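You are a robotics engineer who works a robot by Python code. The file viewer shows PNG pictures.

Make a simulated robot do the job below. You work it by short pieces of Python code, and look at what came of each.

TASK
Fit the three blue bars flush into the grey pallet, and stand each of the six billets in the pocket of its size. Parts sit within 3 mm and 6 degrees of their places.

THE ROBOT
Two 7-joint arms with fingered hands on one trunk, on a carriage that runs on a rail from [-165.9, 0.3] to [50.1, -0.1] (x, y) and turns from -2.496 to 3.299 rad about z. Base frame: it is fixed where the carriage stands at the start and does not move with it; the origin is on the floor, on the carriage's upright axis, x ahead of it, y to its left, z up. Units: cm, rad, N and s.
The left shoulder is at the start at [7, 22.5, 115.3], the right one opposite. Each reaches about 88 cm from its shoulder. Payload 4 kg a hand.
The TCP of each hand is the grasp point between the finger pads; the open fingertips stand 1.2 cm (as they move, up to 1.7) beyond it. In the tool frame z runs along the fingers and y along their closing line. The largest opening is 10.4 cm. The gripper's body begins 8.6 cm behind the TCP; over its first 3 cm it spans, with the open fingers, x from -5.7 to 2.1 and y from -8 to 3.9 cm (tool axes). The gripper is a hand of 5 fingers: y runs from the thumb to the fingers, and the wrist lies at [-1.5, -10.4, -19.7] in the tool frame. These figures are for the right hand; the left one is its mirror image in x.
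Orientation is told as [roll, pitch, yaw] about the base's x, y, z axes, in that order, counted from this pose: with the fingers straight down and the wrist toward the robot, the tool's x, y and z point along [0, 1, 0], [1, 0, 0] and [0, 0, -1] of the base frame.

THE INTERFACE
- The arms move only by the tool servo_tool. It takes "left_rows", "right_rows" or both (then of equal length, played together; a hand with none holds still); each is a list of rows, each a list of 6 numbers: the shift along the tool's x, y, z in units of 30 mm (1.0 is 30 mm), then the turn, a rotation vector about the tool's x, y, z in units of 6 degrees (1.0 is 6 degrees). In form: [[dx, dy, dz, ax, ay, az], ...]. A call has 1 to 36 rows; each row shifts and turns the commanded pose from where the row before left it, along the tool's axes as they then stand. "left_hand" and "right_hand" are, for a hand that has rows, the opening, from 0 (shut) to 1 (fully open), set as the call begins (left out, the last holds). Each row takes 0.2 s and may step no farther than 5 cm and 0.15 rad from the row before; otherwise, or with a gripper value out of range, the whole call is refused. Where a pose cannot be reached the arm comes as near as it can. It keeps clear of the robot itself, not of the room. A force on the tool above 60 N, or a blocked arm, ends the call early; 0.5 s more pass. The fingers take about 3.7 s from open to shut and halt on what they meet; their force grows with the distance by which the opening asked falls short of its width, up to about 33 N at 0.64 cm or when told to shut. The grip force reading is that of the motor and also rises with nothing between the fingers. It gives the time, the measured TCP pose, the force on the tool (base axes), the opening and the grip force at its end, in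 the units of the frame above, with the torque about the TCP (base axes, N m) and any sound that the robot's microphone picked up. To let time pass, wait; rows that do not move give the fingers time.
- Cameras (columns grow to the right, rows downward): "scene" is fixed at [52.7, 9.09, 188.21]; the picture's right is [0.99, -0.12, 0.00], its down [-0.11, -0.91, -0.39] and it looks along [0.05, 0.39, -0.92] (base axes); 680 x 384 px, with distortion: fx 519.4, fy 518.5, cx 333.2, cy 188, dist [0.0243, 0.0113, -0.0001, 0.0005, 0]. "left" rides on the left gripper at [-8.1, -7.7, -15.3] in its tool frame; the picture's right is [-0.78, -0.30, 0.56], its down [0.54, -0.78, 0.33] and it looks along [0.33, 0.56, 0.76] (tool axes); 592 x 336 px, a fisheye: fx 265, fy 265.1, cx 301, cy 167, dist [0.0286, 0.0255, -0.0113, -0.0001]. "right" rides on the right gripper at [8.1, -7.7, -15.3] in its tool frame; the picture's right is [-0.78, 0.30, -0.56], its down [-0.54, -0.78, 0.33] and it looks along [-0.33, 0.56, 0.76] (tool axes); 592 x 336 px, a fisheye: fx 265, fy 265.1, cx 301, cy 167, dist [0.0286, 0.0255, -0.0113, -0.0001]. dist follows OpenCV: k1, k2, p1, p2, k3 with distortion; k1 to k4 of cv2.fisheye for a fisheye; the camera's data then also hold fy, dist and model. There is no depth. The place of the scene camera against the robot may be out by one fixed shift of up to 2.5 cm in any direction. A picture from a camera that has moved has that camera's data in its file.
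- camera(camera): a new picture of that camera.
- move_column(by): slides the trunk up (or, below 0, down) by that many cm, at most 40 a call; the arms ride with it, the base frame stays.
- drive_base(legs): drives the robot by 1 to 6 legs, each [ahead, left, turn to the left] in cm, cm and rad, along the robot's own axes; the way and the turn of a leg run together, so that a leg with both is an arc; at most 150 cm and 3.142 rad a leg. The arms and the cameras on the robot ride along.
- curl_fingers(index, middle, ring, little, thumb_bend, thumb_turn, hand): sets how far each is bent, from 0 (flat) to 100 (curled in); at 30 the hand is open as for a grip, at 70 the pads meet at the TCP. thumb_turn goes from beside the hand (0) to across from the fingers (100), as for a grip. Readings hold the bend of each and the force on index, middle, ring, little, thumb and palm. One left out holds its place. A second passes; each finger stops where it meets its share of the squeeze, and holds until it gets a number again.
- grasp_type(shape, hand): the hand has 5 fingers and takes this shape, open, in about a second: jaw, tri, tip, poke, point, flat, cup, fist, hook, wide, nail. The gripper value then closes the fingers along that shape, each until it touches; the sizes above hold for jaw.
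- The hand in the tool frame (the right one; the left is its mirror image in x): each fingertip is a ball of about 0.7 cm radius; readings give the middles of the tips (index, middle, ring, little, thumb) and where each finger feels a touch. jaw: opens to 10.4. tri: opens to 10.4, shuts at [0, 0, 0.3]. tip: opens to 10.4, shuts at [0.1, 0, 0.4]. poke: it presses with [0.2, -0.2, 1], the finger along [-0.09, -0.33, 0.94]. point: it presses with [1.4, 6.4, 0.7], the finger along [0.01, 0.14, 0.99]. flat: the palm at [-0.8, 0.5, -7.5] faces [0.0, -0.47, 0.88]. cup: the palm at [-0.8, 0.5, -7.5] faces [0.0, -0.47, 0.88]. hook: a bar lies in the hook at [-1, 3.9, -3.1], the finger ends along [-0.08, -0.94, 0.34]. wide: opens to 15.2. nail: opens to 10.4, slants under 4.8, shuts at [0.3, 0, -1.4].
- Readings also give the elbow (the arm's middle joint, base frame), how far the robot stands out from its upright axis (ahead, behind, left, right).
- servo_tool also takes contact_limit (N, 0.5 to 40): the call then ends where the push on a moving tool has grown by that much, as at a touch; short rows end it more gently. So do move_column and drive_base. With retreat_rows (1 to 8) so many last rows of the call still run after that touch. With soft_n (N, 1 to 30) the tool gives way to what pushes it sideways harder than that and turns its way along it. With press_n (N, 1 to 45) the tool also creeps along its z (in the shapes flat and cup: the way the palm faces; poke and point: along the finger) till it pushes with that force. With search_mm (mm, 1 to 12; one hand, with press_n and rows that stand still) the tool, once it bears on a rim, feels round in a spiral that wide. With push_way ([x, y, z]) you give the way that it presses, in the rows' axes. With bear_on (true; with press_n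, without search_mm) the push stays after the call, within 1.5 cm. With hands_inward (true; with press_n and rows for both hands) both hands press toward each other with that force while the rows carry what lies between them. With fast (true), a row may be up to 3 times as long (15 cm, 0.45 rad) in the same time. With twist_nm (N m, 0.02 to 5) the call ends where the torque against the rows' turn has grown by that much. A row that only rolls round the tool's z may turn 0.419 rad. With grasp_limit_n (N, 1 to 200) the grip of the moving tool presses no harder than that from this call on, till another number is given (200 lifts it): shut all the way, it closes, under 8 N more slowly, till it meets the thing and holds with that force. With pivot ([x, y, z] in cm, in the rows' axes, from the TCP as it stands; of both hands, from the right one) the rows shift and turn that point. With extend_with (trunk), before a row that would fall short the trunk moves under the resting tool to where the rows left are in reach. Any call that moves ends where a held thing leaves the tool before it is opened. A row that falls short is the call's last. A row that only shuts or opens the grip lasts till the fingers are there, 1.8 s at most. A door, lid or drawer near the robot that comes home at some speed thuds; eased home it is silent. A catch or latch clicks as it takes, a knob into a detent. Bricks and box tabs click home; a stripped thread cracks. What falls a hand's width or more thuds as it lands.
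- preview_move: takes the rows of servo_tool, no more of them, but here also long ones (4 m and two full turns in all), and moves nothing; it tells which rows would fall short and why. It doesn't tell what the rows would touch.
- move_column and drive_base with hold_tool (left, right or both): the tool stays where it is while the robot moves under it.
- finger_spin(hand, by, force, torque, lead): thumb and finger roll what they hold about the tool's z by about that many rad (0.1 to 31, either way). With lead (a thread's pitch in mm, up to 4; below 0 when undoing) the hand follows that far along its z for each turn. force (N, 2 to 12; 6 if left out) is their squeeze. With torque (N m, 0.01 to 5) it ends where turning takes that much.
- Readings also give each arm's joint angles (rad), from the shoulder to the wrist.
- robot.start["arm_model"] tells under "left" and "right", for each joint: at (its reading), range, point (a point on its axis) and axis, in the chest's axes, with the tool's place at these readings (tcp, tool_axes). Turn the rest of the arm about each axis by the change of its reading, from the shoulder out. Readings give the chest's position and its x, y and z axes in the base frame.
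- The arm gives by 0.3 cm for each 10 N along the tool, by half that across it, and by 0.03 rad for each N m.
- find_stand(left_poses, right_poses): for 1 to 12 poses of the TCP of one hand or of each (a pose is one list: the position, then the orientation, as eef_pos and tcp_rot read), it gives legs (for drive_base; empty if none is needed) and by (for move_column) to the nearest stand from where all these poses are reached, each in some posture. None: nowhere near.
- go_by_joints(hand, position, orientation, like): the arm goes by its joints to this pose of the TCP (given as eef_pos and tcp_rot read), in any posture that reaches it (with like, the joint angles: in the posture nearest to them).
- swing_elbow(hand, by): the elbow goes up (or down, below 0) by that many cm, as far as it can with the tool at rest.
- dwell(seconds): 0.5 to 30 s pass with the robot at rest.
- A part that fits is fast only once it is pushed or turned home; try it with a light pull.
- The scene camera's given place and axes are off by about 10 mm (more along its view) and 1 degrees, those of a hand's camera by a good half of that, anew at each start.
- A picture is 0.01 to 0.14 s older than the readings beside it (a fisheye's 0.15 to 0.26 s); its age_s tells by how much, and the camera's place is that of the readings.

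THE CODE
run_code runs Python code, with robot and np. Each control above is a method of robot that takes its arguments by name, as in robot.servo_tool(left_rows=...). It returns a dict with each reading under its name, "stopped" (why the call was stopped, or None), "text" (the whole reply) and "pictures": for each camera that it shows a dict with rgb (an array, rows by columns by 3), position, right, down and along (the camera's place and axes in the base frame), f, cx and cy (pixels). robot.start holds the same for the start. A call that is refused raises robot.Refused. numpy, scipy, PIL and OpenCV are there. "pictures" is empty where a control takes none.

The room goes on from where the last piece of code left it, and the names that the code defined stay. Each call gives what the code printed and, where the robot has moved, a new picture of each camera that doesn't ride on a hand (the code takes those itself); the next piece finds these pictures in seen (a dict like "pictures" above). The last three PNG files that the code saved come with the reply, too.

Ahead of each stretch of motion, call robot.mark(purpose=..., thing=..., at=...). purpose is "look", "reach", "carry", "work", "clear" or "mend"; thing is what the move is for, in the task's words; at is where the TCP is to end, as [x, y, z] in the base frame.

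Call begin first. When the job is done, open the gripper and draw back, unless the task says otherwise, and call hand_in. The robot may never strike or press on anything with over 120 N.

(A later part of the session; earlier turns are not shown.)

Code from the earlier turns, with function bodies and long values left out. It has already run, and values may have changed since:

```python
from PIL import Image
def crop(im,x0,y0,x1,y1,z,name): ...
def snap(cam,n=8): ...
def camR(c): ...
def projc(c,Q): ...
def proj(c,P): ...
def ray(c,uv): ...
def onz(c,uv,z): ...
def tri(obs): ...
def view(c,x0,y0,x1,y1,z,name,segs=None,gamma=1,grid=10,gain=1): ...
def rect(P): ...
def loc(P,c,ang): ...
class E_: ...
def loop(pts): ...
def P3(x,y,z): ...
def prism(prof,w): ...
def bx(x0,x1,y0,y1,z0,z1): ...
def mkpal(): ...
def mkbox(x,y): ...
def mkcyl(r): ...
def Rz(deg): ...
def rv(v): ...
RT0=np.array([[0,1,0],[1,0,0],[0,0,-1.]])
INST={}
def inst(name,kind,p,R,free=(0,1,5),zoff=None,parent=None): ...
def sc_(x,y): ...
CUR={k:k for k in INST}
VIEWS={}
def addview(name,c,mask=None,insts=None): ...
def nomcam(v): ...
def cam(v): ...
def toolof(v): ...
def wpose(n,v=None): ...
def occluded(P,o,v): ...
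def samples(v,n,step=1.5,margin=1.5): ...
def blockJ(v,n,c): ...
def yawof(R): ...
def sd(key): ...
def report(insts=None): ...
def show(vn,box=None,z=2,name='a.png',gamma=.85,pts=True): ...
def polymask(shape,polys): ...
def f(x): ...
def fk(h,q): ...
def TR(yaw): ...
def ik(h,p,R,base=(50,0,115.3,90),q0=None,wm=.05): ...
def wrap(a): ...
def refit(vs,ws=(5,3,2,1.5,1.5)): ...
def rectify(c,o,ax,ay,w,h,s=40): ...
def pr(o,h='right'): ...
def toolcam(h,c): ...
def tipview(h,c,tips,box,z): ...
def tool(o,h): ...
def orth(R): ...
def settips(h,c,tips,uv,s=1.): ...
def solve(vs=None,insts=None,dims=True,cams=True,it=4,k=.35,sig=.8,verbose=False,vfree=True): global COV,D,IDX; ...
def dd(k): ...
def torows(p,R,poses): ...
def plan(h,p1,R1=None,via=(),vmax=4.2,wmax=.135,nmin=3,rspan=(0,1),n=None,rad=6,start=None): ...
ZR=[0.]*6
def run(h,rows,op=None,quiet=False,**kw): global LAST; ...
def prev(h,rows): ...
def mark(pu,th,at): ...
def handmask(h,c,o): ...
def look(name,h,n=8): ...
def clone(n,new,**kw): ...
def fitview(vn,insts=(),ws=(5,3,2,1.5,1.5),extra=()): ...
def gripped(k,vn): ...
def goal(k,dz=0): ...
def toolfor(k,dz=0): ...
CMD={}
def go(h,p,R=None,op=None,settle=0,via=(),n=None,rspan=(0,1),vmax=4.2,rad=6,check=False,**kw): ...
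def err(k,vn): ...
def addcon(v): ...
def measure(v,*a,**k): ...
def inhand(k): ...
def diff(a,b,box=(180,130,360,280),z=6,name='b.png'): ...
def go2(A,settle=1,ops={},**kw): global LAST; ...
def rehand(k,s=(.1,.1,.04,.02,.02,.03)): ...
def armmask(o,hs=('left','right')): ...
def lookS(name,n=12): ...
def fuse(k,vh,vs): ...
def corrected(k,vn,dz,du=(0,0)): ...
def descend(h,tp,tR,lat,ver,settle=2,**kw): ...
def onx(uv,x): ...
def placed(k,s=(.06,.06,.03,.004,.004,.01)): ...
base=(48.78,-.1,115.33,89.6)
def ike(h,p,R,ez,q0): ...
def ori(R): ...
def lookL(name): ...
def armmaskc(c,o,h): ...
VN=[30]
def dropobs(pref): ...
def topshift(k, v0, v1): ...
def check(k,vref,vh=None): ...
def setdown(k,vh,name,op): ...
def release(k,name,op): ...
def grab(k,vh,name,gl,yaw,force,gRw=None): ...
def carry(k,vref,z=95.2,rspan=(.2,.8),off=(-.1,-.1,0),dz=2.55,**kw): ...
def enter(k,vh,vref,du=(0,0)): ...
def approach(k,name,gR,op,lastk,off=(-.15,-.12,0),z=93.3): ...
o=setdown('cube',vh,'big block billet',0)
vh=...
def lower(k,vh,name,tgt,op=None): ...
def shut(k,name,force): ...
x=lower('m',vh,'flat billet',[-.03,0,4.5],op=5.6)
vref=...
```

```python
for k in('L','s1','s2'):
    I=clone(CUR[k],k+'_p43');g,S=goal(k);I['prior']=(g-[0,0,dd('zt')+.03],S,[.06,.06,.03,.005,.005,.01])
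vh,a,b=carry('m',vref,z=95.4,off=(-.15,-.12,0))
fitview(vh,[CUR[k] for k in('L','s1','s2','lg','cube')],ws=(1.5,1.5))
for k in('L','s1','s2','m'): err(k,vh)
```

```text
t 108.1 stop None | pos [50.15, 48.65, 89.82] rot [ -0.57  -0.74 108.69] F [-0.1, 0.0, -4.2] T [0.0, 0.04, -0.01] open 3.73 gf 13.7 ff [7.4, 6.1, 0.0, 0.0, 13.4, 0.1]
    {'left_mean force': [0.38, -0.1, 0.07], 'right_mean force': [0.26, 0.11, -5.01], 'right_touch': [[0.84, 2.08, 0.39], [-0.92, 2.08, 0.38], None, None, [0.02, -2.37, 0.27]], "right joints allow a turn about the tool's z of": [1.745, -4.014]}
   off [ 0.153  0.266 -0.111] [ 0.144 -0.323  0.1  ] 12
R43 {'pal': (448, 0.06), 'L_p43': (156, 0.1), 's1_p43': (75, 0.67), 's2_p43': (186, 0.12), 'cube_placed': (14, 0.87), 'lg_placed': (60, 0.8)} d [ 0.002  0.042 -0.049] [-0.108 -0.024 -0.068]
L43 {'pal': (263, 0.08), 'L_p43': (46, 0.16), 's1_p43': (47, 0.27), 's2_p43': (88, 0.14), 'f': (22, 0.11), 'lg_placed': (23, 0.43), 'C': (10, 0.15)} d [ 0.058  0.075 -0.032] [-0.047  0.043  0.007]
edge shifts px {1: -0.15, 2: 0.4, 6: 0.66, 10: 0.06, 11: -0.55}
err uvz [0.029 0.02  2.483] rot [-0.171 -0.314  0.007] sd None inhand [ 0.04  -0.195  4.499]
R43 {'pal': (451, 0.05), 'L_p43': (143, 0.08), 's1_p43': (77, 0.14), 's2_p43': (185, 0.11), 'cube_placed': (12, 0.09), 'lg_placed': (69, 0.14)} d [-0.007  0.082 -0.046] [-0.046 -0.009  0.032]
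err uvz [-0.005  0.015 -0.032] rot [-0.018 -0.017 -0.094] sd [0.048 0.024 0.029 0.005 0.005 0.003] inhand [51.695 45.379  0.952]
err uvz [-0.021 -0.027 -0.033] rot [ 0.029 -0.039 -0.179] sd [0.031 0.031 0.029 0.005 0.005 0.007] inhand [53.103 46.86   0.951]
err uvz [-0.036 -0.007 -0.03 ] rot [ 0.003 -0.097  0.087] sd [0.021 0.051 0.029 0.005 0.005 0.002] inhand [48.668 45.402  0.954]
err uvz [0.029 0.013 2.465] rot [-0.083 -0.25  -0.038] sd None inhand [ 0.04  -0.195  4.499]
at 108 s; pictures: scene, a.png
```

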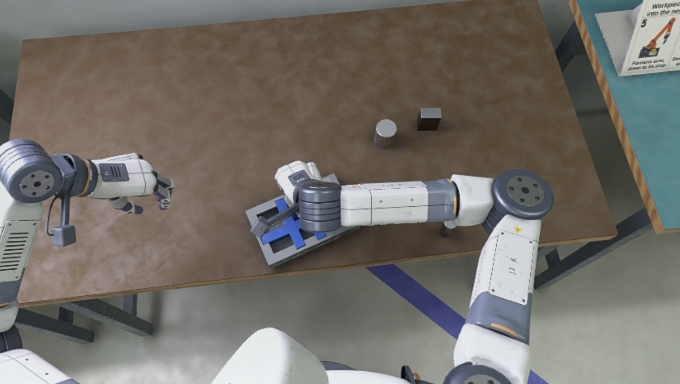

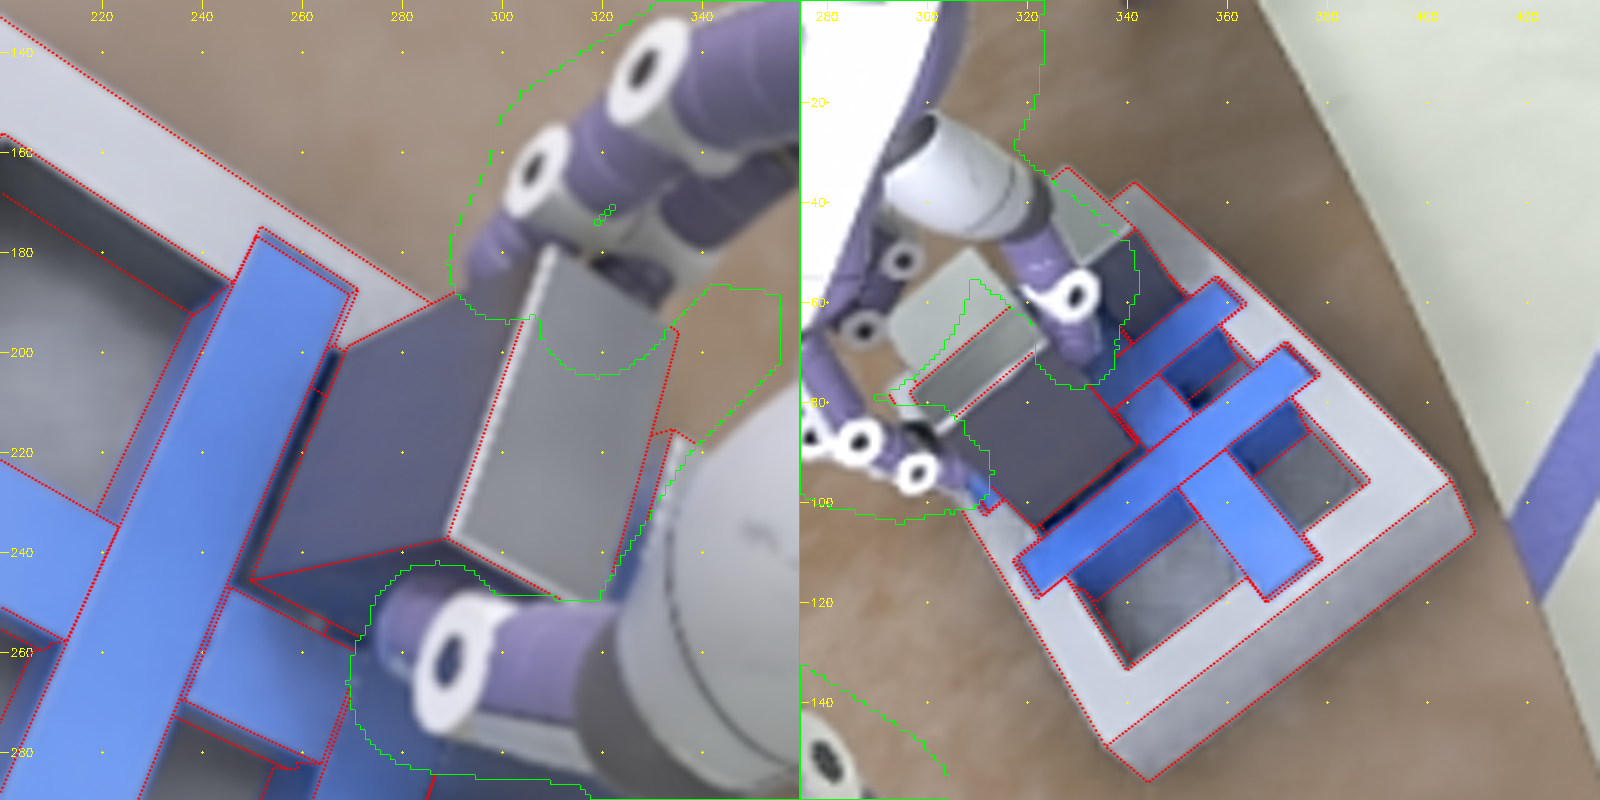

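```python
def insert(k,vh,vref,du=(0,0),cl=3.5):
    tp,tR=corrected(k,vh,-.1,du)
    o=descend('right',tp,tR,[.6,1,1,1,1,1,1,1],[.03,.1,.22,.42,.66,.85,.95,1],settle=2,contact_limit=cl)
    return (o,)+check(k,vref)
o,vh,a,b=insert('m',vh,vref,(-.03,0))
if a[2]<.25:
    if CMD['right'] is None: CMD['right']=(toolof(VIEWS[vh])[0]-[.15,.12,0],toolof(VIEWS[vh])[1])
    release('m','flat billet',5.6)
    p0,R0_=CMD['right'];pc=wpose('c')[0];g=goal('c')[0]
    for yw in(244,):
        poses=[(p0+[0,0,6],R0_),(pc+[0,0,11],TR(160)),(pc+[0,0,4.6],TR(160)),(pc+[0,0,13],TR(160)),(g+[0,0,12],TR(yw)),(g+[0,0,4.6],TR(yw))]
        print(prev('right',torows(p0,R0_,poses)));print(ik('right',g+[0,0,4.6],TR(yw),base))
```

```text
t 110.5 stop stopped in row 9 (right hand): the force on the tool changed by as much as was asked; the commanded pose now lies on the row's line, as far along as the tool got | pos [50.29, 48.53, 87.51] rot [ -0.06  -0.86 108.69] F [-0.1, 0.9, -4.9] T [0.01, -0.02, -0.01] open 3.76 gf 14.1 ff [7.5, 6.1, 0.0, 0.0, 13.5, 0.0]
    {'right_touch': [[0.81, 2.1, 0.46], [-0.92, 2.04, 0.33], None, None, [-0.03, -2.48, 0.32]], "right joints allow a turn about the tool's z of": [1.745, -4.014], 'stopped in row 9 (right hand)': "the force on the tool changed by as much as was asked; the commanded pose now lies on the row's line, as far along as the tool got"}
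R44 {'pal': (481, 0.06), 'L_p43': (171, 0.06), 's1_p43': (72, 0.14), 's2_p43': (204, 0.13), 'cube_placed': (25, 0.13), 'lg_placed': (72, 0.1)} d [ 0.036 -0.063  0.026] [-0.035  0.014  0.094]
L44 {'pal': (255, 0.08), 'L_p43': (55, 0.12), 's1_p43': (26, 0.28), 's2_p43': (100, 0.13), 'f': (36, 0.09), 'lg_placed': (21, 0.13), 'C': (34, 0.18)} d [0.058 0.106 0.002] [-0.067  0.032  0.042]
edge shifts px {1: 0.04, 2: 0.27, 6: 0.49, 10: 0.36, 11: -0.16}
err uvz [-0.022  0.032  0.147] rot [0.086 0.098 0.018] sd None inhand [ 0.04  -0.195  4.499]
t 111.8 stop None | pos [50.29, 48.53, 87.51] rot [  0.06  -0.97 108.69] F [0.9, -1.2, 0.0] T [0.01, -0.01, 0.03] open 5.66 gf 0.0 ff [0.0, 0.0, 0.0, 0.0, 0.0, 0.0]
    {'left_mean force': [-0.04, -0.29, -0.03], 'right_mean force': [-0.03, 0.06, -0.83], "right joints allow a turn about the tool's z of": [1.745, -4.014]}
every row is in reach
right fingertips at the last pose, as now bent (base frame): [[51.5, 39.6, 87.0], [49.9, 40.4, 87.0], [50.3, 44.9, 93.0], [49.3, 45.4, 93.6], [53.8, 46.4, 87.1]]
(array([ 1.46 ,  0.413, -1.658,  1.563,  2.121, -1.443, -1.621]), np.float64(0.0008086479003624902), np.float64(0.5641364895148844), array([ 83.367,  38.387, 111.623]))
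at 112 s; pictures: scene, a.png
```

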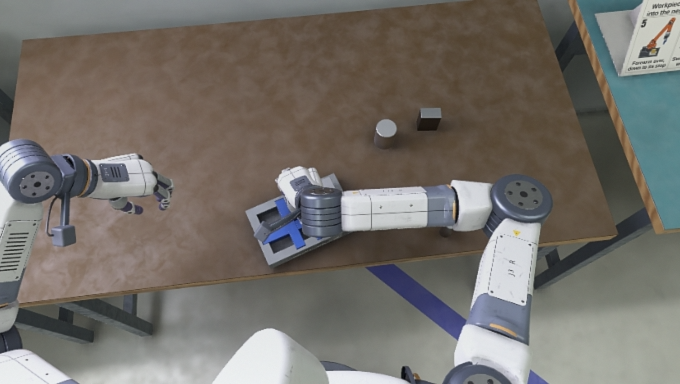

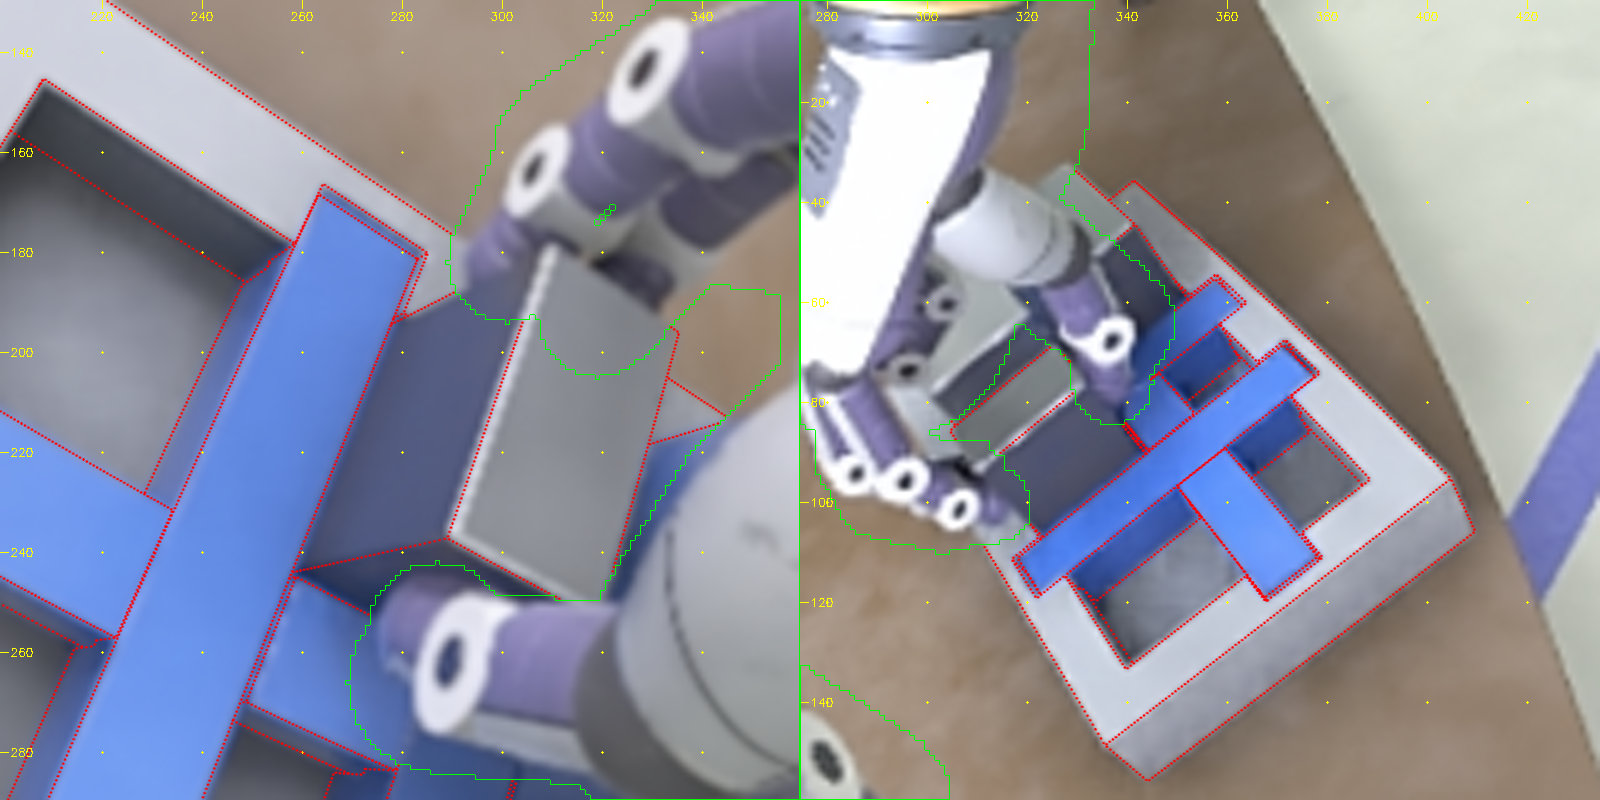

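```python
vh=approach('c','small round billet',TR(170),None,['m'],off=(-.25,-.15,0));err('m',vh)
x=lower('c',vh,'small round billet',[-.02,.05,4.7],op=3.7)
if abs(x[0])<.15: vref=shut('c','small round billet',9)
```

```text
t 114.9 stop None | pos [80.99, 40.45, 89.56] rot [  0.11  -0.11 170.11] F [0.2, 0.0, -0.1] T [0.0, -0.01, 0.02] open 5.66 gf 0.1 ff [0.1, 0.0, 0.0, 0.0, 0.0, 0.1]
    {'left_mean force': [-0.18, -0.01, 0.06], 'right_mean force': [-0.22, 0.36, -0.08], "right joints allow a turn about the tool's z of": [3.142, -2.618]}
   off [ 0.291  0.064 -0.147] [-0.093  0.133  0.111] 13
R45 {'pal': (273, 0.17), 'L_p43': (44, 0.16), 's1_p43': (16, 0.6), 's2_p43': (35, 0.17), 'cube_placed': (93, 0.9), 'm_placed': (47, 0.13), 'f': (6, 0.48), 'lg_placed': (79, 0.56), 'c': (75, 0.51)} d [0.058 0.061 0.171] [-0.023  0.032  0.087]
billet in tool [-0.066 -0.042  7.503] [[0.91, 3.52, 0.39], [-0.9, 3.49, 0.46], [-2.42, -0.7, -5.56], [-3.64, -0.83, -6.26], [-0.02, -3.64, 0.3]]
err uvz [-0.067  0.097  0.075] rot [-0.143 -0.069  0.85 ] sd [0.093 0.07  0.042 0.008 0.009 0.031] inhand [50.076 48.435  0.978]
t 116.1 stop None | pos [81.08, 40.53, 86.72] rot [  0.11  -0.11 170.  ] F [0.0, -0.3, 0.3] T [-0.01, 0.0, -0.01] open 3.75 gf 0.1 ff [0.1, 0.0, 0.0, 0.0, 0.1, 0.0]
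    {"right joints allow a turn about the tool's z of": [3.142, -2.618]}
R46 {'pal': (240, 0.25), 'L_p43': (42, 0.16), 's1_p43': (17, 0.44), 's2_p43': (32, 0.27), 'cube_placed': (93, 0.91), 'm_placed': (40, 0.13), 'lg_placed': (82, 0.49), 'c': (83, 0.45)} d [ 0.143 -0.076  0.072] [0.1   0.065 0.043]
billet in tool [ 0.094 -0.17   4.754]
t 117.9 stop None | pos [81.09, 40.53, 86.75] rot [  0.06  -0.11 170.  ] F [0.8, 0.8, 0.3] T [0.01, -0.01, 0.05] open 1.65 gf 6.5 ff [2.9, 3.1, 0.0, 0.0, 5.8, 0.0]
    {'left_mean force': [-0.02, -0.07, 0.14], 'right_mean force': [-0.02, 0.08, 0.2], 'right_touch': [[0.61, 0.96, 0.41], [-0.46, 1.11, 0.35], None, None, [0.18, -1.3, 0.35]], "right joints allow a turn about the tool's z of": [3.142, -2.618]}
[[0.91, 1.51, 0.43], [-0.75, 1.44, 0.42], [-2.43, -0.7, -5.97], [-3.61, -0.78, -6.58], [-0.13, -1.86, 0.32]]
R47 {'pal': (235, 0.23), 'L_p43': (42, 0.15), 's1_p43': (17, 0.4), 's2_p43': (30, 0.22), 'cube_placed': (90, 0.86), 'm_placed': (39, 0.17), 'lg_placed': (85, 0.59), 'c_gR47': (57, 0.24)} d [0.004 0.002 0.1  ] [0.026 0.009 0.057]
moved by [ 0.086 -0.053  0.   ] 0.0
in hand [ 0.078 -0.13   4.651] [-179.943    0.094 -100.164]
t 119.1 stop None | pos [80.92, 40.57, 88.19] rot [  0.11  -0.11 170.  ] F [-0.7, 0.7, -2.2] T [0.0, -0.01, 0.0] open 1.84 gf 8.9 ff [3.9, 4.1, 0.0, 0.1, 8.0, 0.0]
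    {'left_mean force': [0.19, -0.01, 0.06], 'right_mean force': [-0.1, 0.16, -2.13], 'right_touch': [[0.62, 1.04, 0.4], [-0.59, 0.99, 0.43], None, None, [-0.05, -1.28, 0.33]], "right joints allow a turn about the tool's z of": [3.142, -2.618]}
   off [ 0.129  0.159 -0.213] [-0.093  0.133 -0.003] 2
R48 {'pal': (254, 0.21), 'L_p43': (42, 0.16), 's1_p43': (17, 0.3), 's2_p43': (33, 0.28), 'cube_placed': (94, 0.74), 'm_placed': (39, 0.14), 'lg_placed': (82, 0.54), 'c_h71': (69, 0.29)} d [-0.019  0.04   0.164] [-0.036 -0.024  0.034]
inhand [ 0.037 -0.121  4.646] d [-0.04   0.009 -0.004] drot [-0.013  0.127 -0.   ] [0.059 0.054 0.049 0.01  0.011]
at 119 s; pictures: scene, b.png, a.png
```

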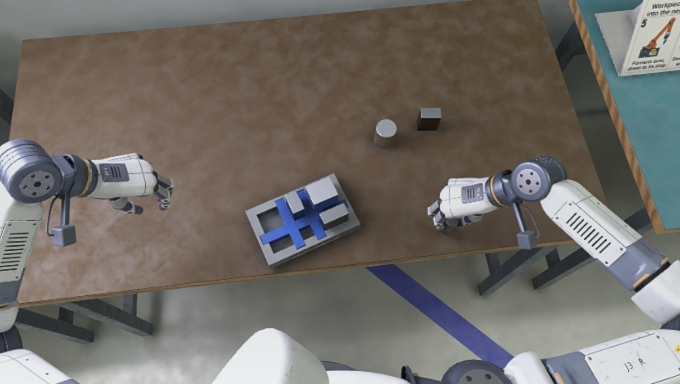

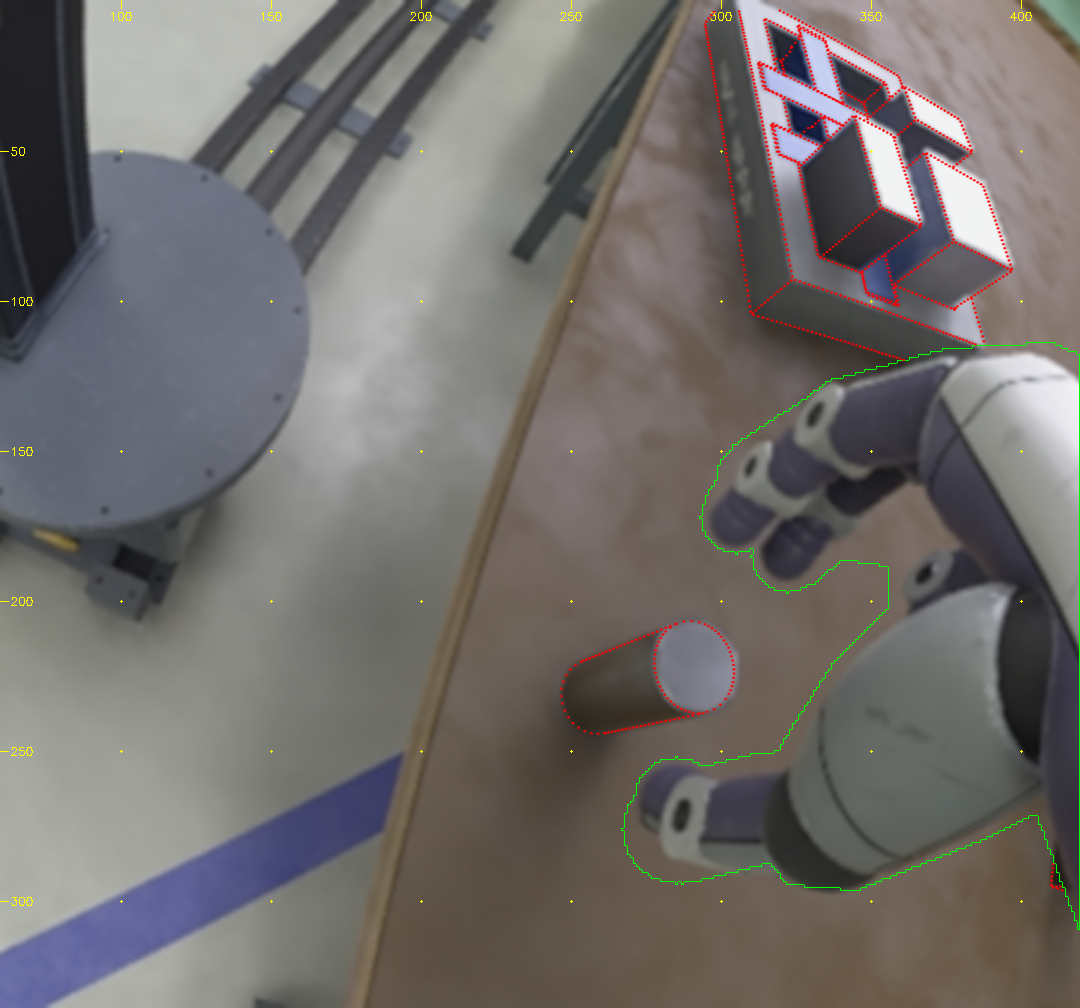

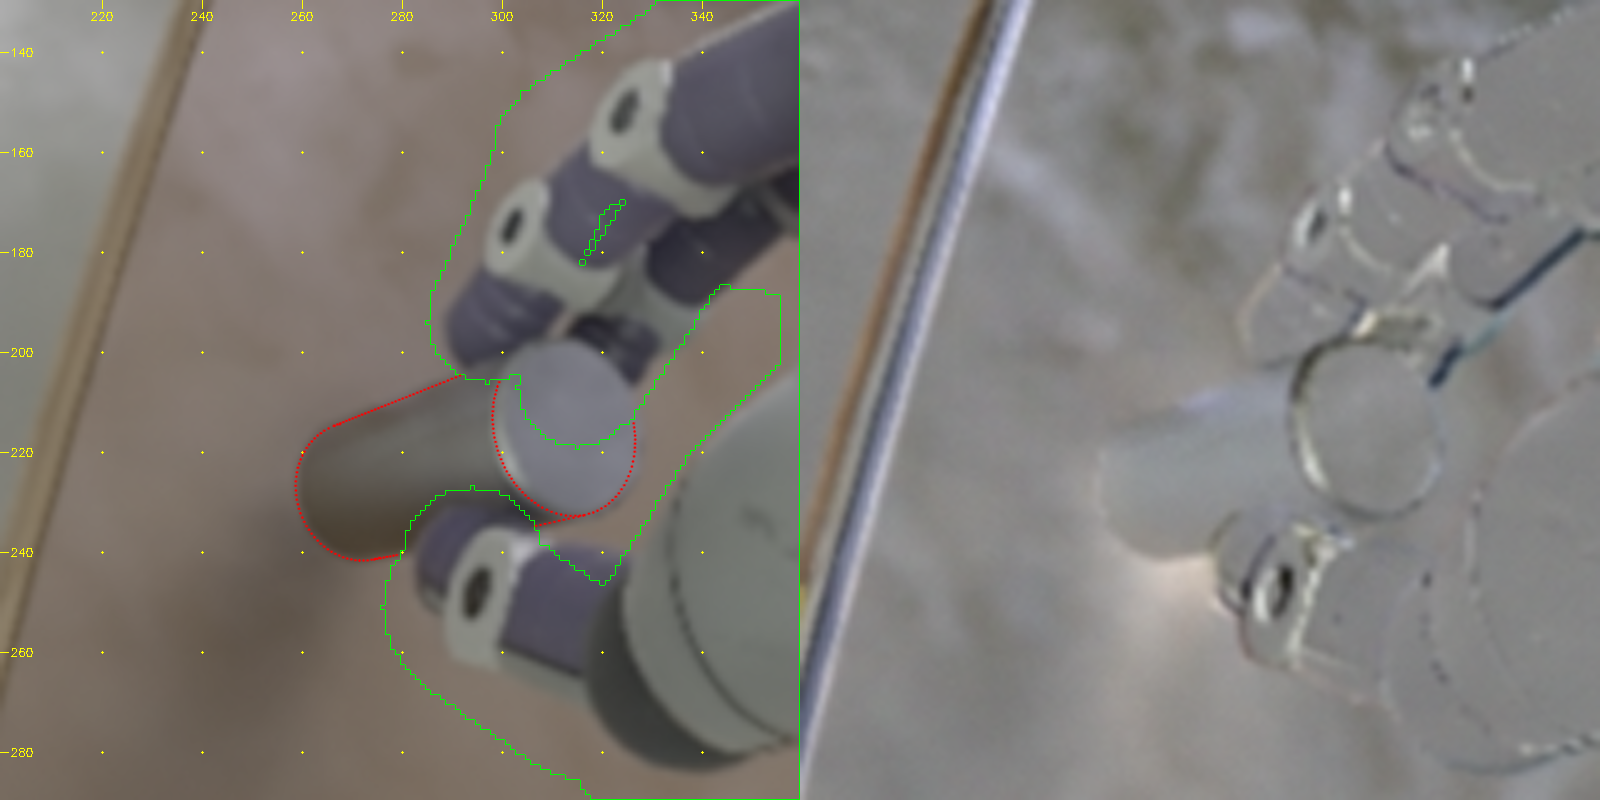

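```python
def setyaw(k,yaw):
    I=INST[CUR[k]];y=yawof(toolfor(k)[1]@RT0.T);I['R']=I['R']@Rz(y-yaw);I['prior']=(I['p'].copy(),I['R'].copy(),I['prior'][2]);dropobs(CUR[k]);print('tool yaw',yawof(toolfor(k)[1]@RT0.T))
setyaw('c',244)
fitview('R48',[CUR['cube'],CUR['lg'],CUR['m']],ws=(2,1.5),extra=['R45','R44','R42']);dropobs(CUR['c'])
for k in('cube','lg','m'): err(k,'R48')
vh,a,b=carry('c',vref,z=95.6,off=(-.12,-.1,0),rspan=(.12,.8))
```

```text
tool yaw -116.00000000000004
R48 {'pal': (251, 0.11), 'L_p43': (43, 0.14), 's1_p43': (16, 0.47), 's2_p43': (32, 0.26), 'cube_placed': (95, 0.1), 'm_placed': (38, 0.18), 'lg_placed': (82, 0.14), 'c_h71': (67, 0.28)} d [0.007 0.024 0.073] [-0.089 -0.03  -0.029]
err uvz [-0.092  0.047  0.151] rot [ 0.279 -0.098 -0.521] sd [0.029 0.024 0.017 0.003 0.004 0.005] inhand [55.908 50.328  1.055]
err uvz [0.023 0.034 0.14 ] rot [-0.179 -0.181  0.077] sd [0.032 0.024 0.012 0.004 0.004 0.004] inhand [57.812 44.984  1.043]
err uvz [-0.076  0.138  0.104] rot [-0.117 -0.064  1.525] sd [0.092 0.063 0.039 0.008 0.008 0.024] inhand [50.055 48.472  1.007]
t 122.8 stop None | pos [51.97, 42.92, 89.98] rot [  -0.11   -0.11 -115.91] F [0.4, 0.5, -3.0] T [-0.02, 0.02, -0.03] open 1.81 gf 8.9 ff [3.6, 4.6, 0.1, 0.0, 7.6, 0.0]
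    {'left_mean force': [-0.05, 0.18, 0.08], 'right_mean force': [0.02, 0.18, -2.46], 'right_touch': [[0.62, 0.99, 0.38], [-0.62, 0.97, 0.34], None, None, [-0.04, -1.33, 0.28]], "right joints allow a turn about the tool's z of": [4.014, -1.745]}
   off [ 0.21   0.112 -0.096] [-0.014  0.074  0.091] 16
R49 {'pal': (221, 0.09), 'L_p43': (49, 0.52), 's1_p43': (31, 0.71), 'cube_placed': (74, 0.65), 'm_placed': (76, 0.31), 'lg_placed': (136, 0.19)} d [-0.12   0.075 -0.271] [-0.115  0.023  0.025]
L49 {'pal': (259, 0.09), 'L_p43': (61, 0.16), 's1_p43': (17, 0.44), 's2_p43': (102, 0.14), 'cube_placed': (39, 0.21), 'm_placed': (46, 0.28), 'f': (6, 0.07), 'C': (43, 0.36)} d [ 0.052  0.072 -0.028] [-0.056  0.044  0.024]
edge shifts px {0: 1.35, 1: -0.52, 3: 0.28, 8: 0.05}
err uvz [0.266 0.007 2.56 ] rot [ 0.021 -0.027 -0.102] sd None inhand [ 0.037 -0.121  4.646]
at 123 s; pictures: scene, a.png
```

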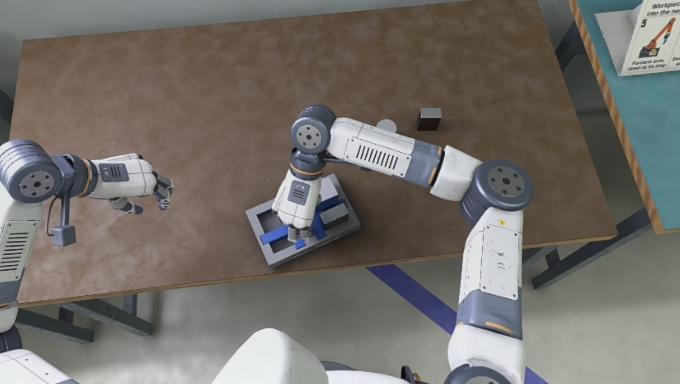

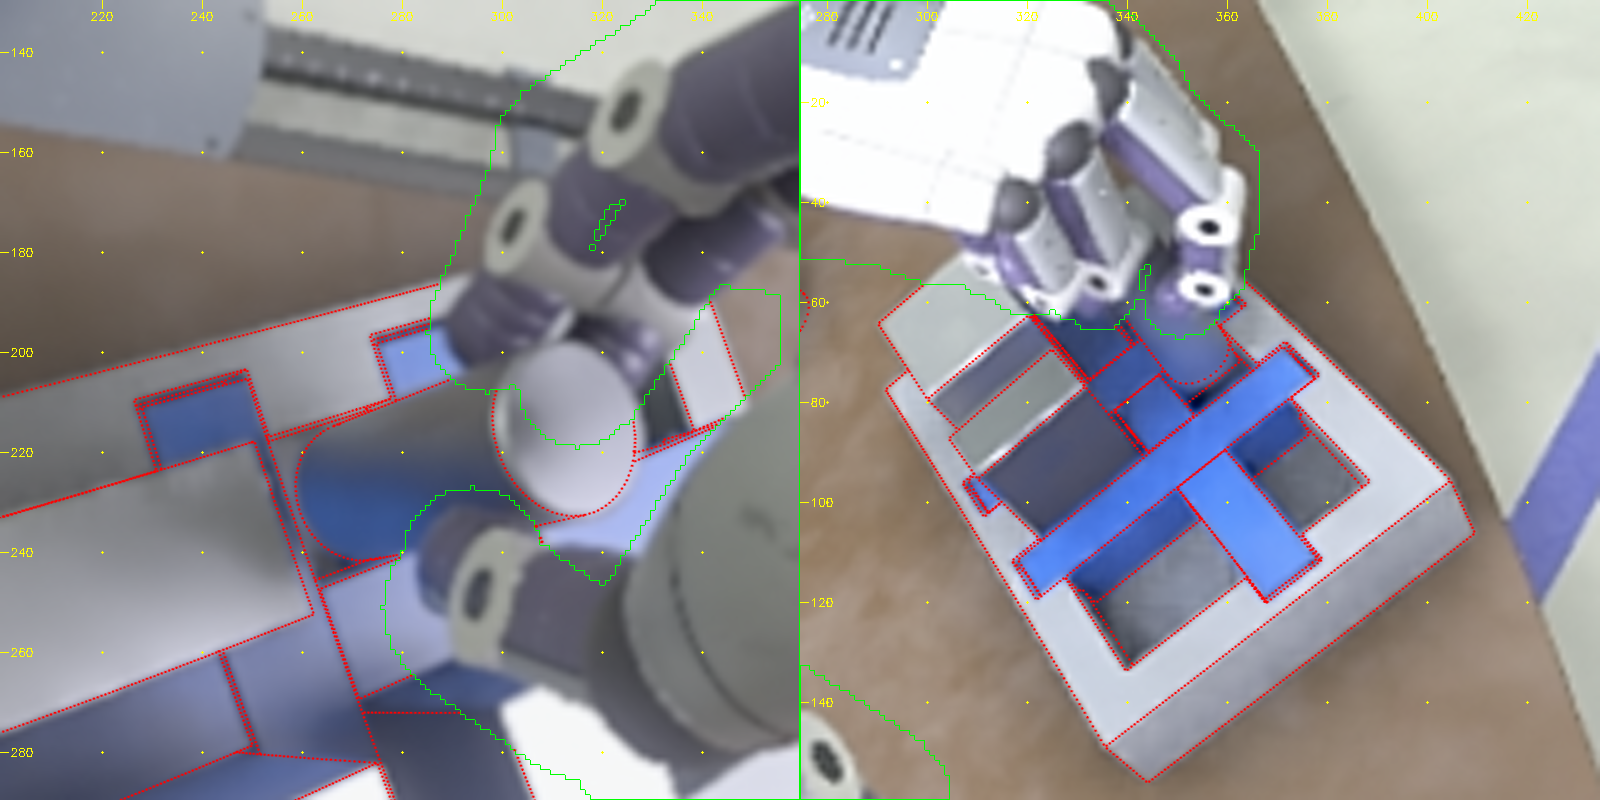

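```python
v=VIEWS[vh];v['skip']=(CUR['c'],CUR['cube'],CUR['lg'],CUR['m']);fitview(vh,[],ws=(2.5,1.5,1.5));a2,b2=err('c',vh)
show(vh,(100,150,380,336),4.5,'b.png',gamma=.7)
if np.abs(a2-a)[:2].max()<.1:
    o,vh,a,b=enter('c',vh,vref,(-.03,0));print(o.get('right_touch'))
```

```text
R49 {'pal': (221, 0.12), 'L_p43': (51, 0.5), 's1_p43': (25, 0.58)} d [-0.092  0.076 -0.23 ] [-0.126 -0.009  0.049]
err uvz [0.233 0.008 2.537] rot [ 0.009 -0.064 -0.115] sd None inhand [ 0.037 -0.121  4.646]
t 124.2 stop None | pos [51.75, 42.88, 88.97] rot [  -0.11   -0.11 -115.97] F [0.6, -0.1, -1.3] T [-0.03, -0.01, -0.01] open 1.81 gf 9.0 ff [3.7, 4.4, 0.0, 0.0, 7.8, 0.0]
    {'left_mean force': [0.07, -0.1, -0.28], 'right_mean force': [0.1, -0.04, -2.33], 'right_touch': [[0.66, 1.04, 0.35], [-0.64, 1.02, 0.49], None, None, [-0.07, -1.31, 0.31]], "right joints allow a turn about the tool's z of": [4.014, -1.745]}
R50 {'pal': (379, 0.12), 'L_p43': (58, 0.49), 's1_p43': (53, 0.2), 'cube_placed': (99, 0.54), 'm_placed': (80, 0.34), 'lg_placed': (145, 0.26)} d [-0.1    0.072 -0.108] [-0.035 -0.073 -0.022]
L50 {'pal': (251, 0.08), 'L_p43': (54, 0.13), 's1_p43': (7, 0.32), 's2_p43': (102, 0.12), 'cube_placed': (32, 0.34), 'm_placed': (46, 0.29), 'C': (37, 0.25)} d [ 0.054  0.076 -0.016] [-0.071  0.054  0.013]
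edge shifts px {0: 1.62, 1: -0.54, 3: 1.15, 8: 0.19}
err uvz [-0.074  0.011  1.473] rot [ 0.139  0.043 -0.182] sd None inhand [ 0.037 -0.121  4.646]
[[0.66, 1.04, 0.35], [-0.64, 1.02, 0.49], None, None, [-0.07, -1.31, 0.31]]
at 124 s; pictures: scene, b.png, a.png
```

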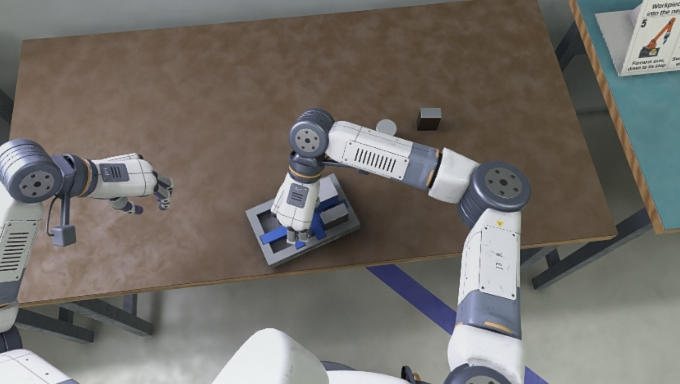

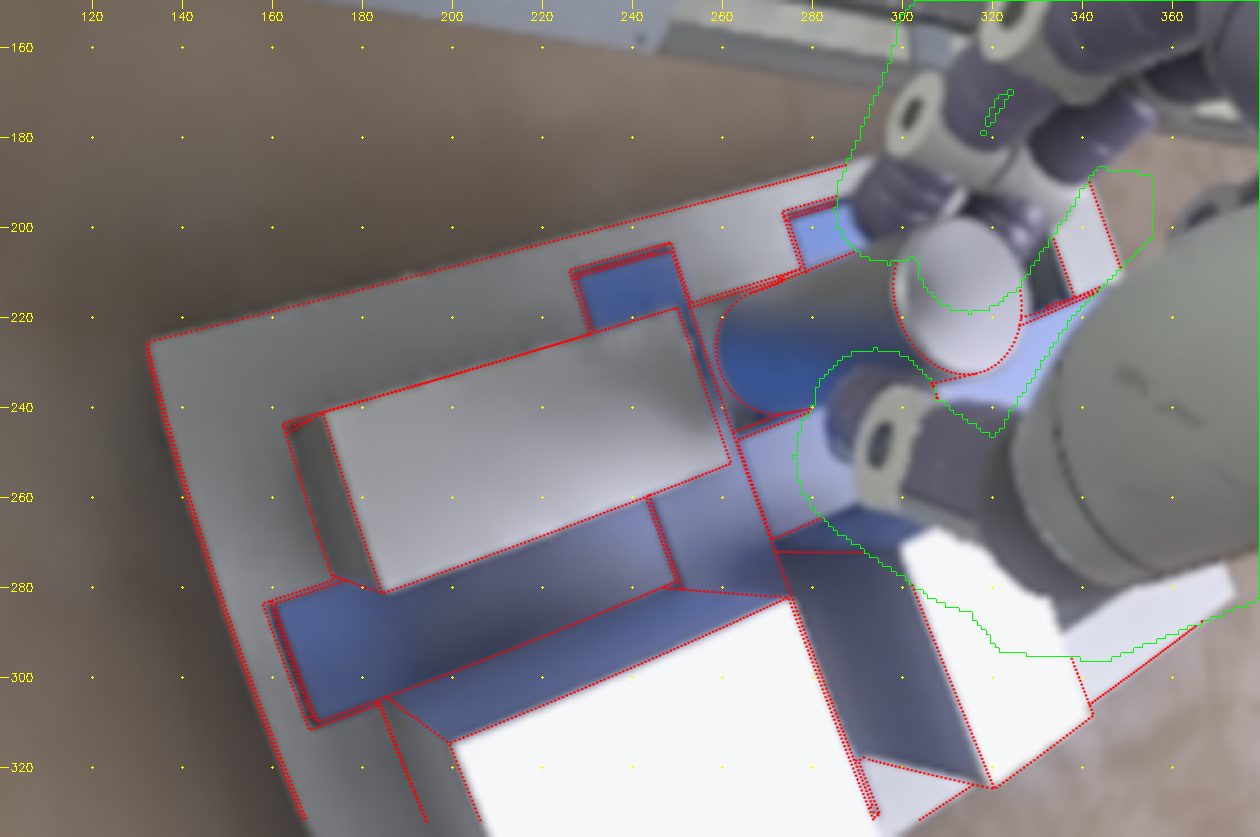

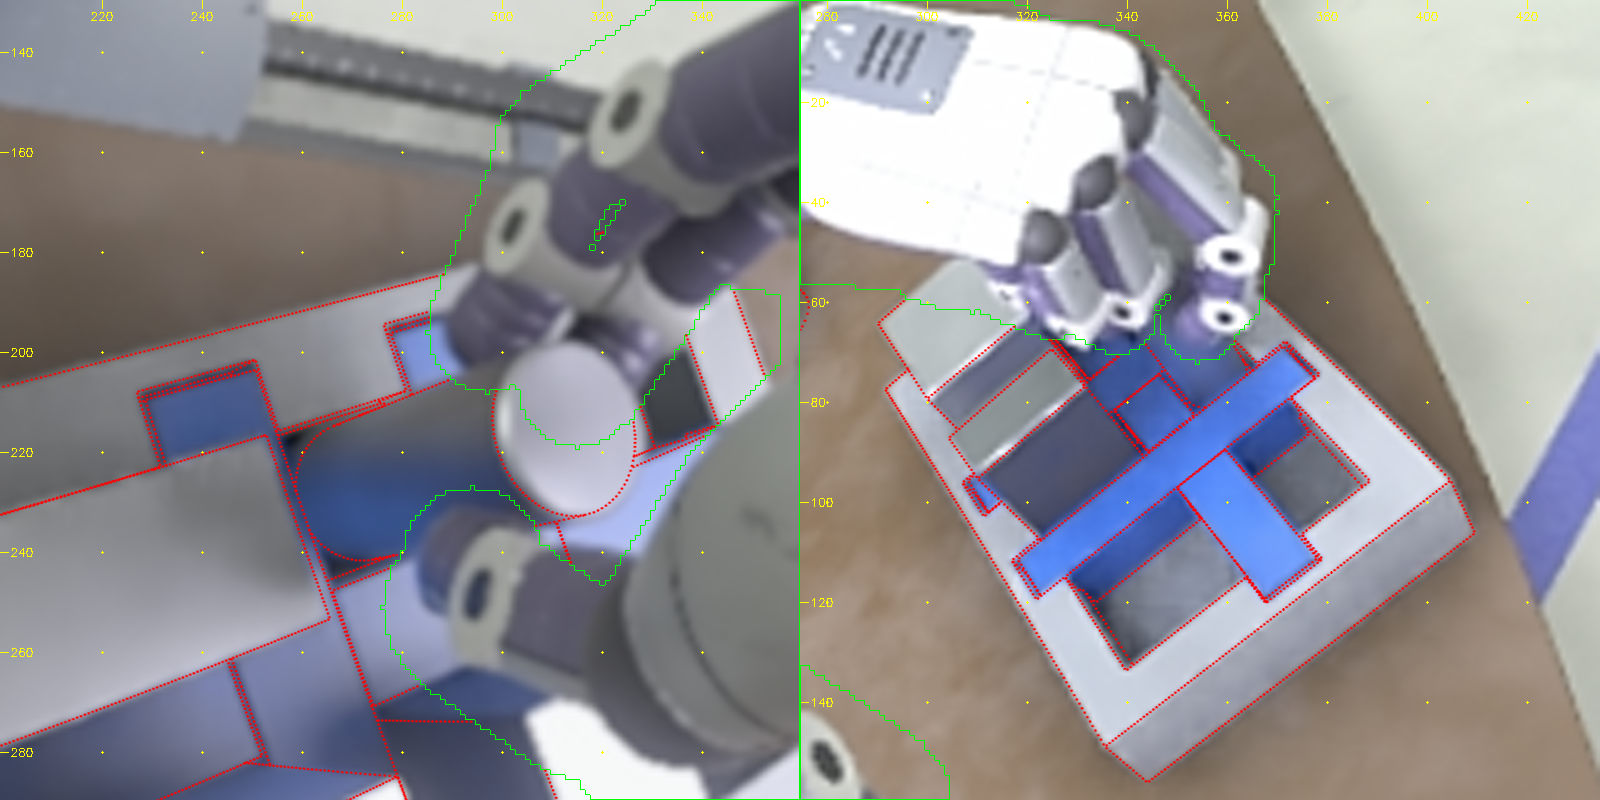

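```python
def setdown(k,vh):
    tp,tR=corrected(k,vh,0.0);p0,R0_=CMD['right'];tp[:2]=p0[:2]+.5*(tp[:2]-p0[:2])
    return descend('right',tp,R0_,[.3,.7,1,1,1],[.25,.55,.8,.93,1],settle=1,contact_limit=9)
o=setdown('c',vh);print(o.get('right_touch'))
zz=o['right_eef_pos'][2]-toolfor('c')[0][2];print(zz)
if zz<.3 and not o['stopped']:
    o=release('c','small round billet',3.1);print(o.get('right_touch'))
    if max(o['right_finger forces'])<1:
        p0=CMD['right'][0];p,R=wpose('f');gp=p+[-.2,-.15,dd('h')-1.3]
        mark('reach','second flat billet',gp)
        o=go('right',gp+[0,0,3.2],R@TR(90),via=[[p0[0],p0[1],93.5],[gp[0],gp[1],92.8]],rad=3,settle=2,rspan=(.09,.93),check=True)
        vh='R%d'%VN[0];VN[0]+=1
        look(vh,'right');fitview(vh,[],ws=(4,2.5,1.5));cp,cR=toolof(VIEWS[vh]);print('billet in tool',cR.T@(p-cp));show(vh,(60,0,420,336),3,'b.png')
```

```text
t 125.8 stop None | pos [51.82, 42.87, 87.78] rot [  -0.23   -0.11 -115.91] F [0.8, 0.0, 1.8] T [0.02, -0.01, 0.0] open 1.86 gf 8.7 ff [4.2, 4.6, 0.0, 0.0, 8.3, 0.0]
    {'right_touch': [[0.58, 1.0, 0.39], [-0.61, 0.99, 0.27], None, None, [0.03, -1.4, 0.3]], "right joints allow a turn about the tool's z of": [4.014, -1.745]}
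[[0.58, 1.0, 0.39], [-0.61, 0.99, 0.27], None, None, [0.03, -1.4, 0.3]]
0.254030990934794
t 127.2 stop None | pos [51.79, 42.94, 87.53] rot [  -0.11   -0.11 -115.91] F [-0.4, 0.4, -0.5] T [0.01, 0.01, 0.02] open 3.09 gf 0.0 ff [0.0, 0.0, 0.0, 0.0, 0.0, 0.0]
    {'left_mean force': [-0.05, 0.08, -0.05], 'right_mean force': [0.24, -0.32, 1.09], "right joints allow a turn about the tool's z of": [4.014, -1.745]}
None
t 132.9 stop None | pos [81.97, 66.41, 89.73] rot [ 0.34 -0.11 84.45] F [0.8, -0.3, -0.4] T [-0.01, 0.0, 0.02] open 3.08 gf 0.0 ff [0.1, 0.0, 0.0, 0.1, 0.0, 0.1]
    {'left_mean force': [0.02, -0.14, 0.16], 'right_mean force': [-0.31, 0.12, -0.16], "right joints allow a turn about the tool's z of": [2.094, -1.745]}
   off [0.238 0.199 0.023] [0.147 0.331 0.007] 25
R51 {'f': (147, 0.18), 'C': (134, 0.6)} d [-0.075 -0.058 -0.189] [-0.019 -0.083  0.08 ]
billet in tool [-0.27  -0.003  7.848]
at 133 s; pictures: scene, b.png
```

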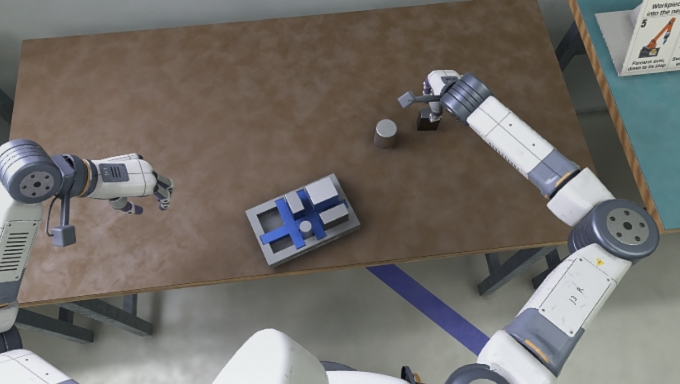

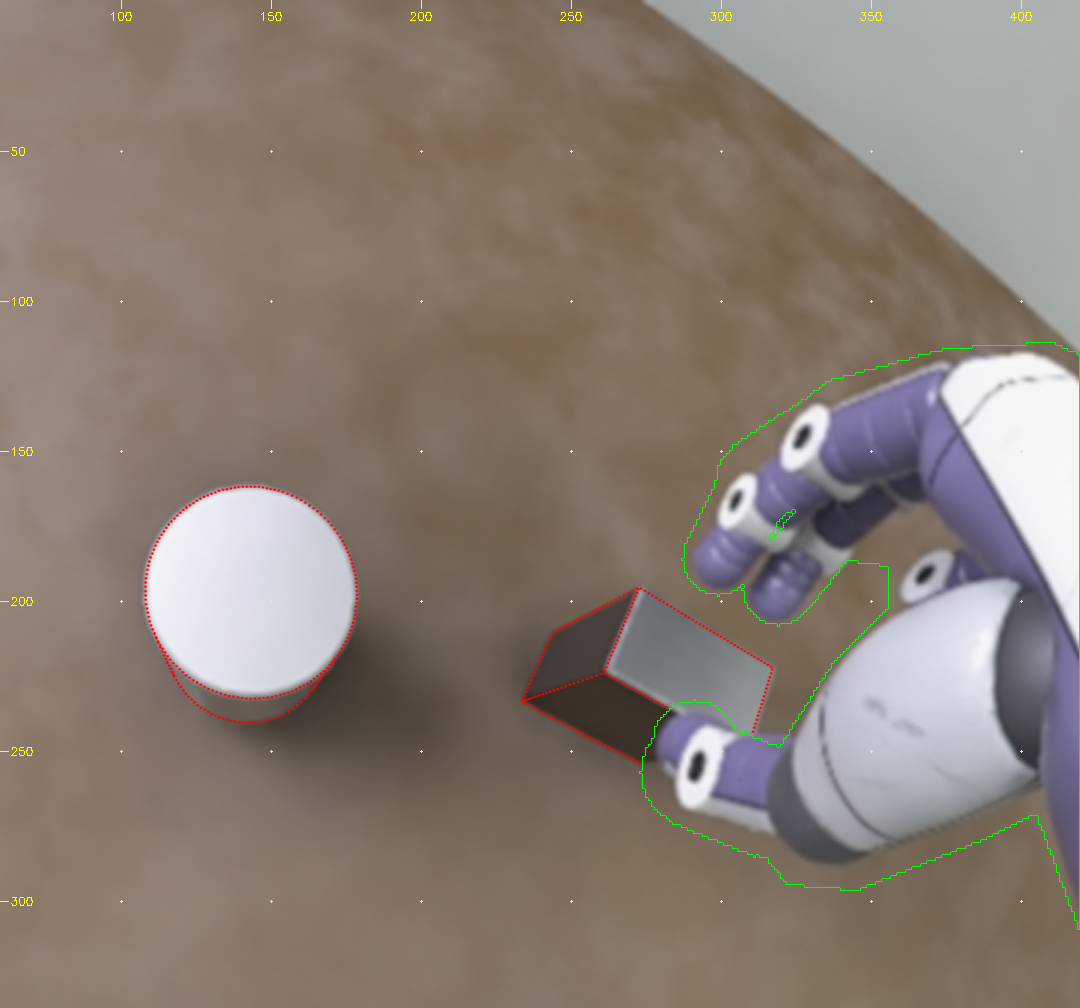

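```python
lookL('L51');lookS('S51');measure('S51',1.5)
for k in('lg','cube','m','c'): placed_=clone(CUR[k],k+'_p51');g,S=goal(k,.08);placed_['prior']=(g-[0,0,dd('zt')],S,[.1,.1,.1,.01,.01,.03])
for x in('L51','S51'): VIEWS[x]['insts']=list(CUR.values())
measure('S51',1.5);fitview('L51',[CUR[k] for k in('lg','cube','m','c')],ws=(2.5,1.5,1.5),extra=['S51'])
for k in('lg','cube','m','c'): err(k,'L51')
x=lower('f',vh,'second flat billet',[0,-.08,4.55],op=3.9)
vref=shut('f','second flat billet',14)
```

```text
L51 {'pal': (290, 0.08), 'L_p43': (60, 0.1), 's1_p43': (15, 0.33), 's2_p43': (102, 0.12), 'cube_p51': (67, 0.17), 'm_p51': (52, 0.21), 'f': (40, 0.11), 'lg_p51': (32, 0.12), 'C': (61, 0.4), 'c_p51': (36, 0.46)} d [-0.022  0.125 -0.018] [-0.065 -0.025  0.068]
err uvz [0.024 0.024 0.098] rot [-0.121 -0.103  0.3  ] sd [0.06  0.054 0.053 0.009 0.008 0.013] inhand [57.815 44.975  1.002]
err uvz [-0.043  0.035  0.093] rot [ 0.111 -0.504 -0.261] sd [0.055 0.047 0.048 0.008 0.007 0.012] inhand [55.959 50.332  0.997]
err uvz [0.017 0.068 0.098] rot [-0.193 -0.202  0.234] sd [0.058 0.052 0.051 0.008 0.008 0.02 ] inhand [50.165 48.435  1.002]
err uvz [-0.046 -0.003  0.073] rot [-0.106 -0.269 -0.   ] sd [0.055 0.054 0.055 0.009 0.008] inhand [51.918 42.98   0.977]
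t 134.1 stop None | pos [82.17, 66.36, 86.3] rot [ 0.34 -0.11 84.45] F [-0.3, -0.1, 0.3] T [0.0, 0.0, 0.0] open 3.7 gf 0.1 ff [0.0, 0.0, 0.1, 0.0, 0.1, 0.0]
    {"right joints allow a turn about the tool's z of": [2.094, -1.571]}
R52 {'f': (131, 0.23), 'C': (167, 0.37)} d [ 0.114 -0.041 -0.111] [-0.048 -0.019  0.134]
billet in tool [-0.019 -0.094  4.523]
t 135.7 stop None | pos [82.15, 66.33, 86.27] rot [ 0.34 -0.11 84.57] F [0.6, -1.6, 0.3] T [0.01, 0.02, 0.02] open 2.1 gf 14.0 ff [6.4, 5.6, 0.0, 0.1, 13.0, 0.1]
    {'left_mean force': [0.08, 0.1, -0.08], 'right_mean force': [0.05, -0.24, -0.11], 'right_touch': [[0.8, 1.14, 0.43], [-0.98, 1.19, 0.29], None, None, [0.06, -1.31, 0.35]], "right joints allow a turn about the tool's z of": [2.094, -1.571]}
[[0.82, 1.6, 0.47], [-0.84, 1.66, 0.31], [-2.39, -0.71, -6.1], [-3.52, -0.66, -6.55], [0.01, -1.79, 0.23]]
R53 {'f_gR53': (113, 0.16), 'C': (174, 0.2)} d [ 0.156  0.009 -0.176] [0.016 0.009 0.011]
moved by [0.109 0.103 0.   ] -0.216535155796012
in hand [-0.093  0.087  4.562] [ 179.919    0.364 -179.716]
t 136.8 stop None | pos [82.3, 66.48, 87.8] rot [ 0.34  0.   84.45] F [-0.4, -0.7, -4.2] T [-0.01, -0.02, -0.02] open 1.94 gf 14.4 ff [6.7, 5.7, 0.0, 0.0, 12.3, 0.0]
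    {'left_mean force': [-0.16, -0.25, -0.13], 'right_mean force': [0.13, 0.18, -5.18], 'right_touch': [[0.92, 1.17, 0.37], [-0.9, 1.22, 0.37], None, None, [-0.04, -1.25, 0.31]], "right joints allow a turn about the tool's z of": [2.094, -1.745]}
   off [ 0.314  0.213 -0.107] [0.033 0.342 0.007] 2
R54 {'f_h79': (116, 0.1), 'C': (153, 0.27)} d [ 0.137 -0.066 -0.287] [ 0.028 -0.023  0.025]
inhand [-0.11  -0.032  4.563] d [-0.016 -0.12   0.002] drot [ 1.176 -0.436 -0.055] [0.036 0.038 0.049 0.006 0.006 0.009]
at 137 s; pictures: scene, a.png
```

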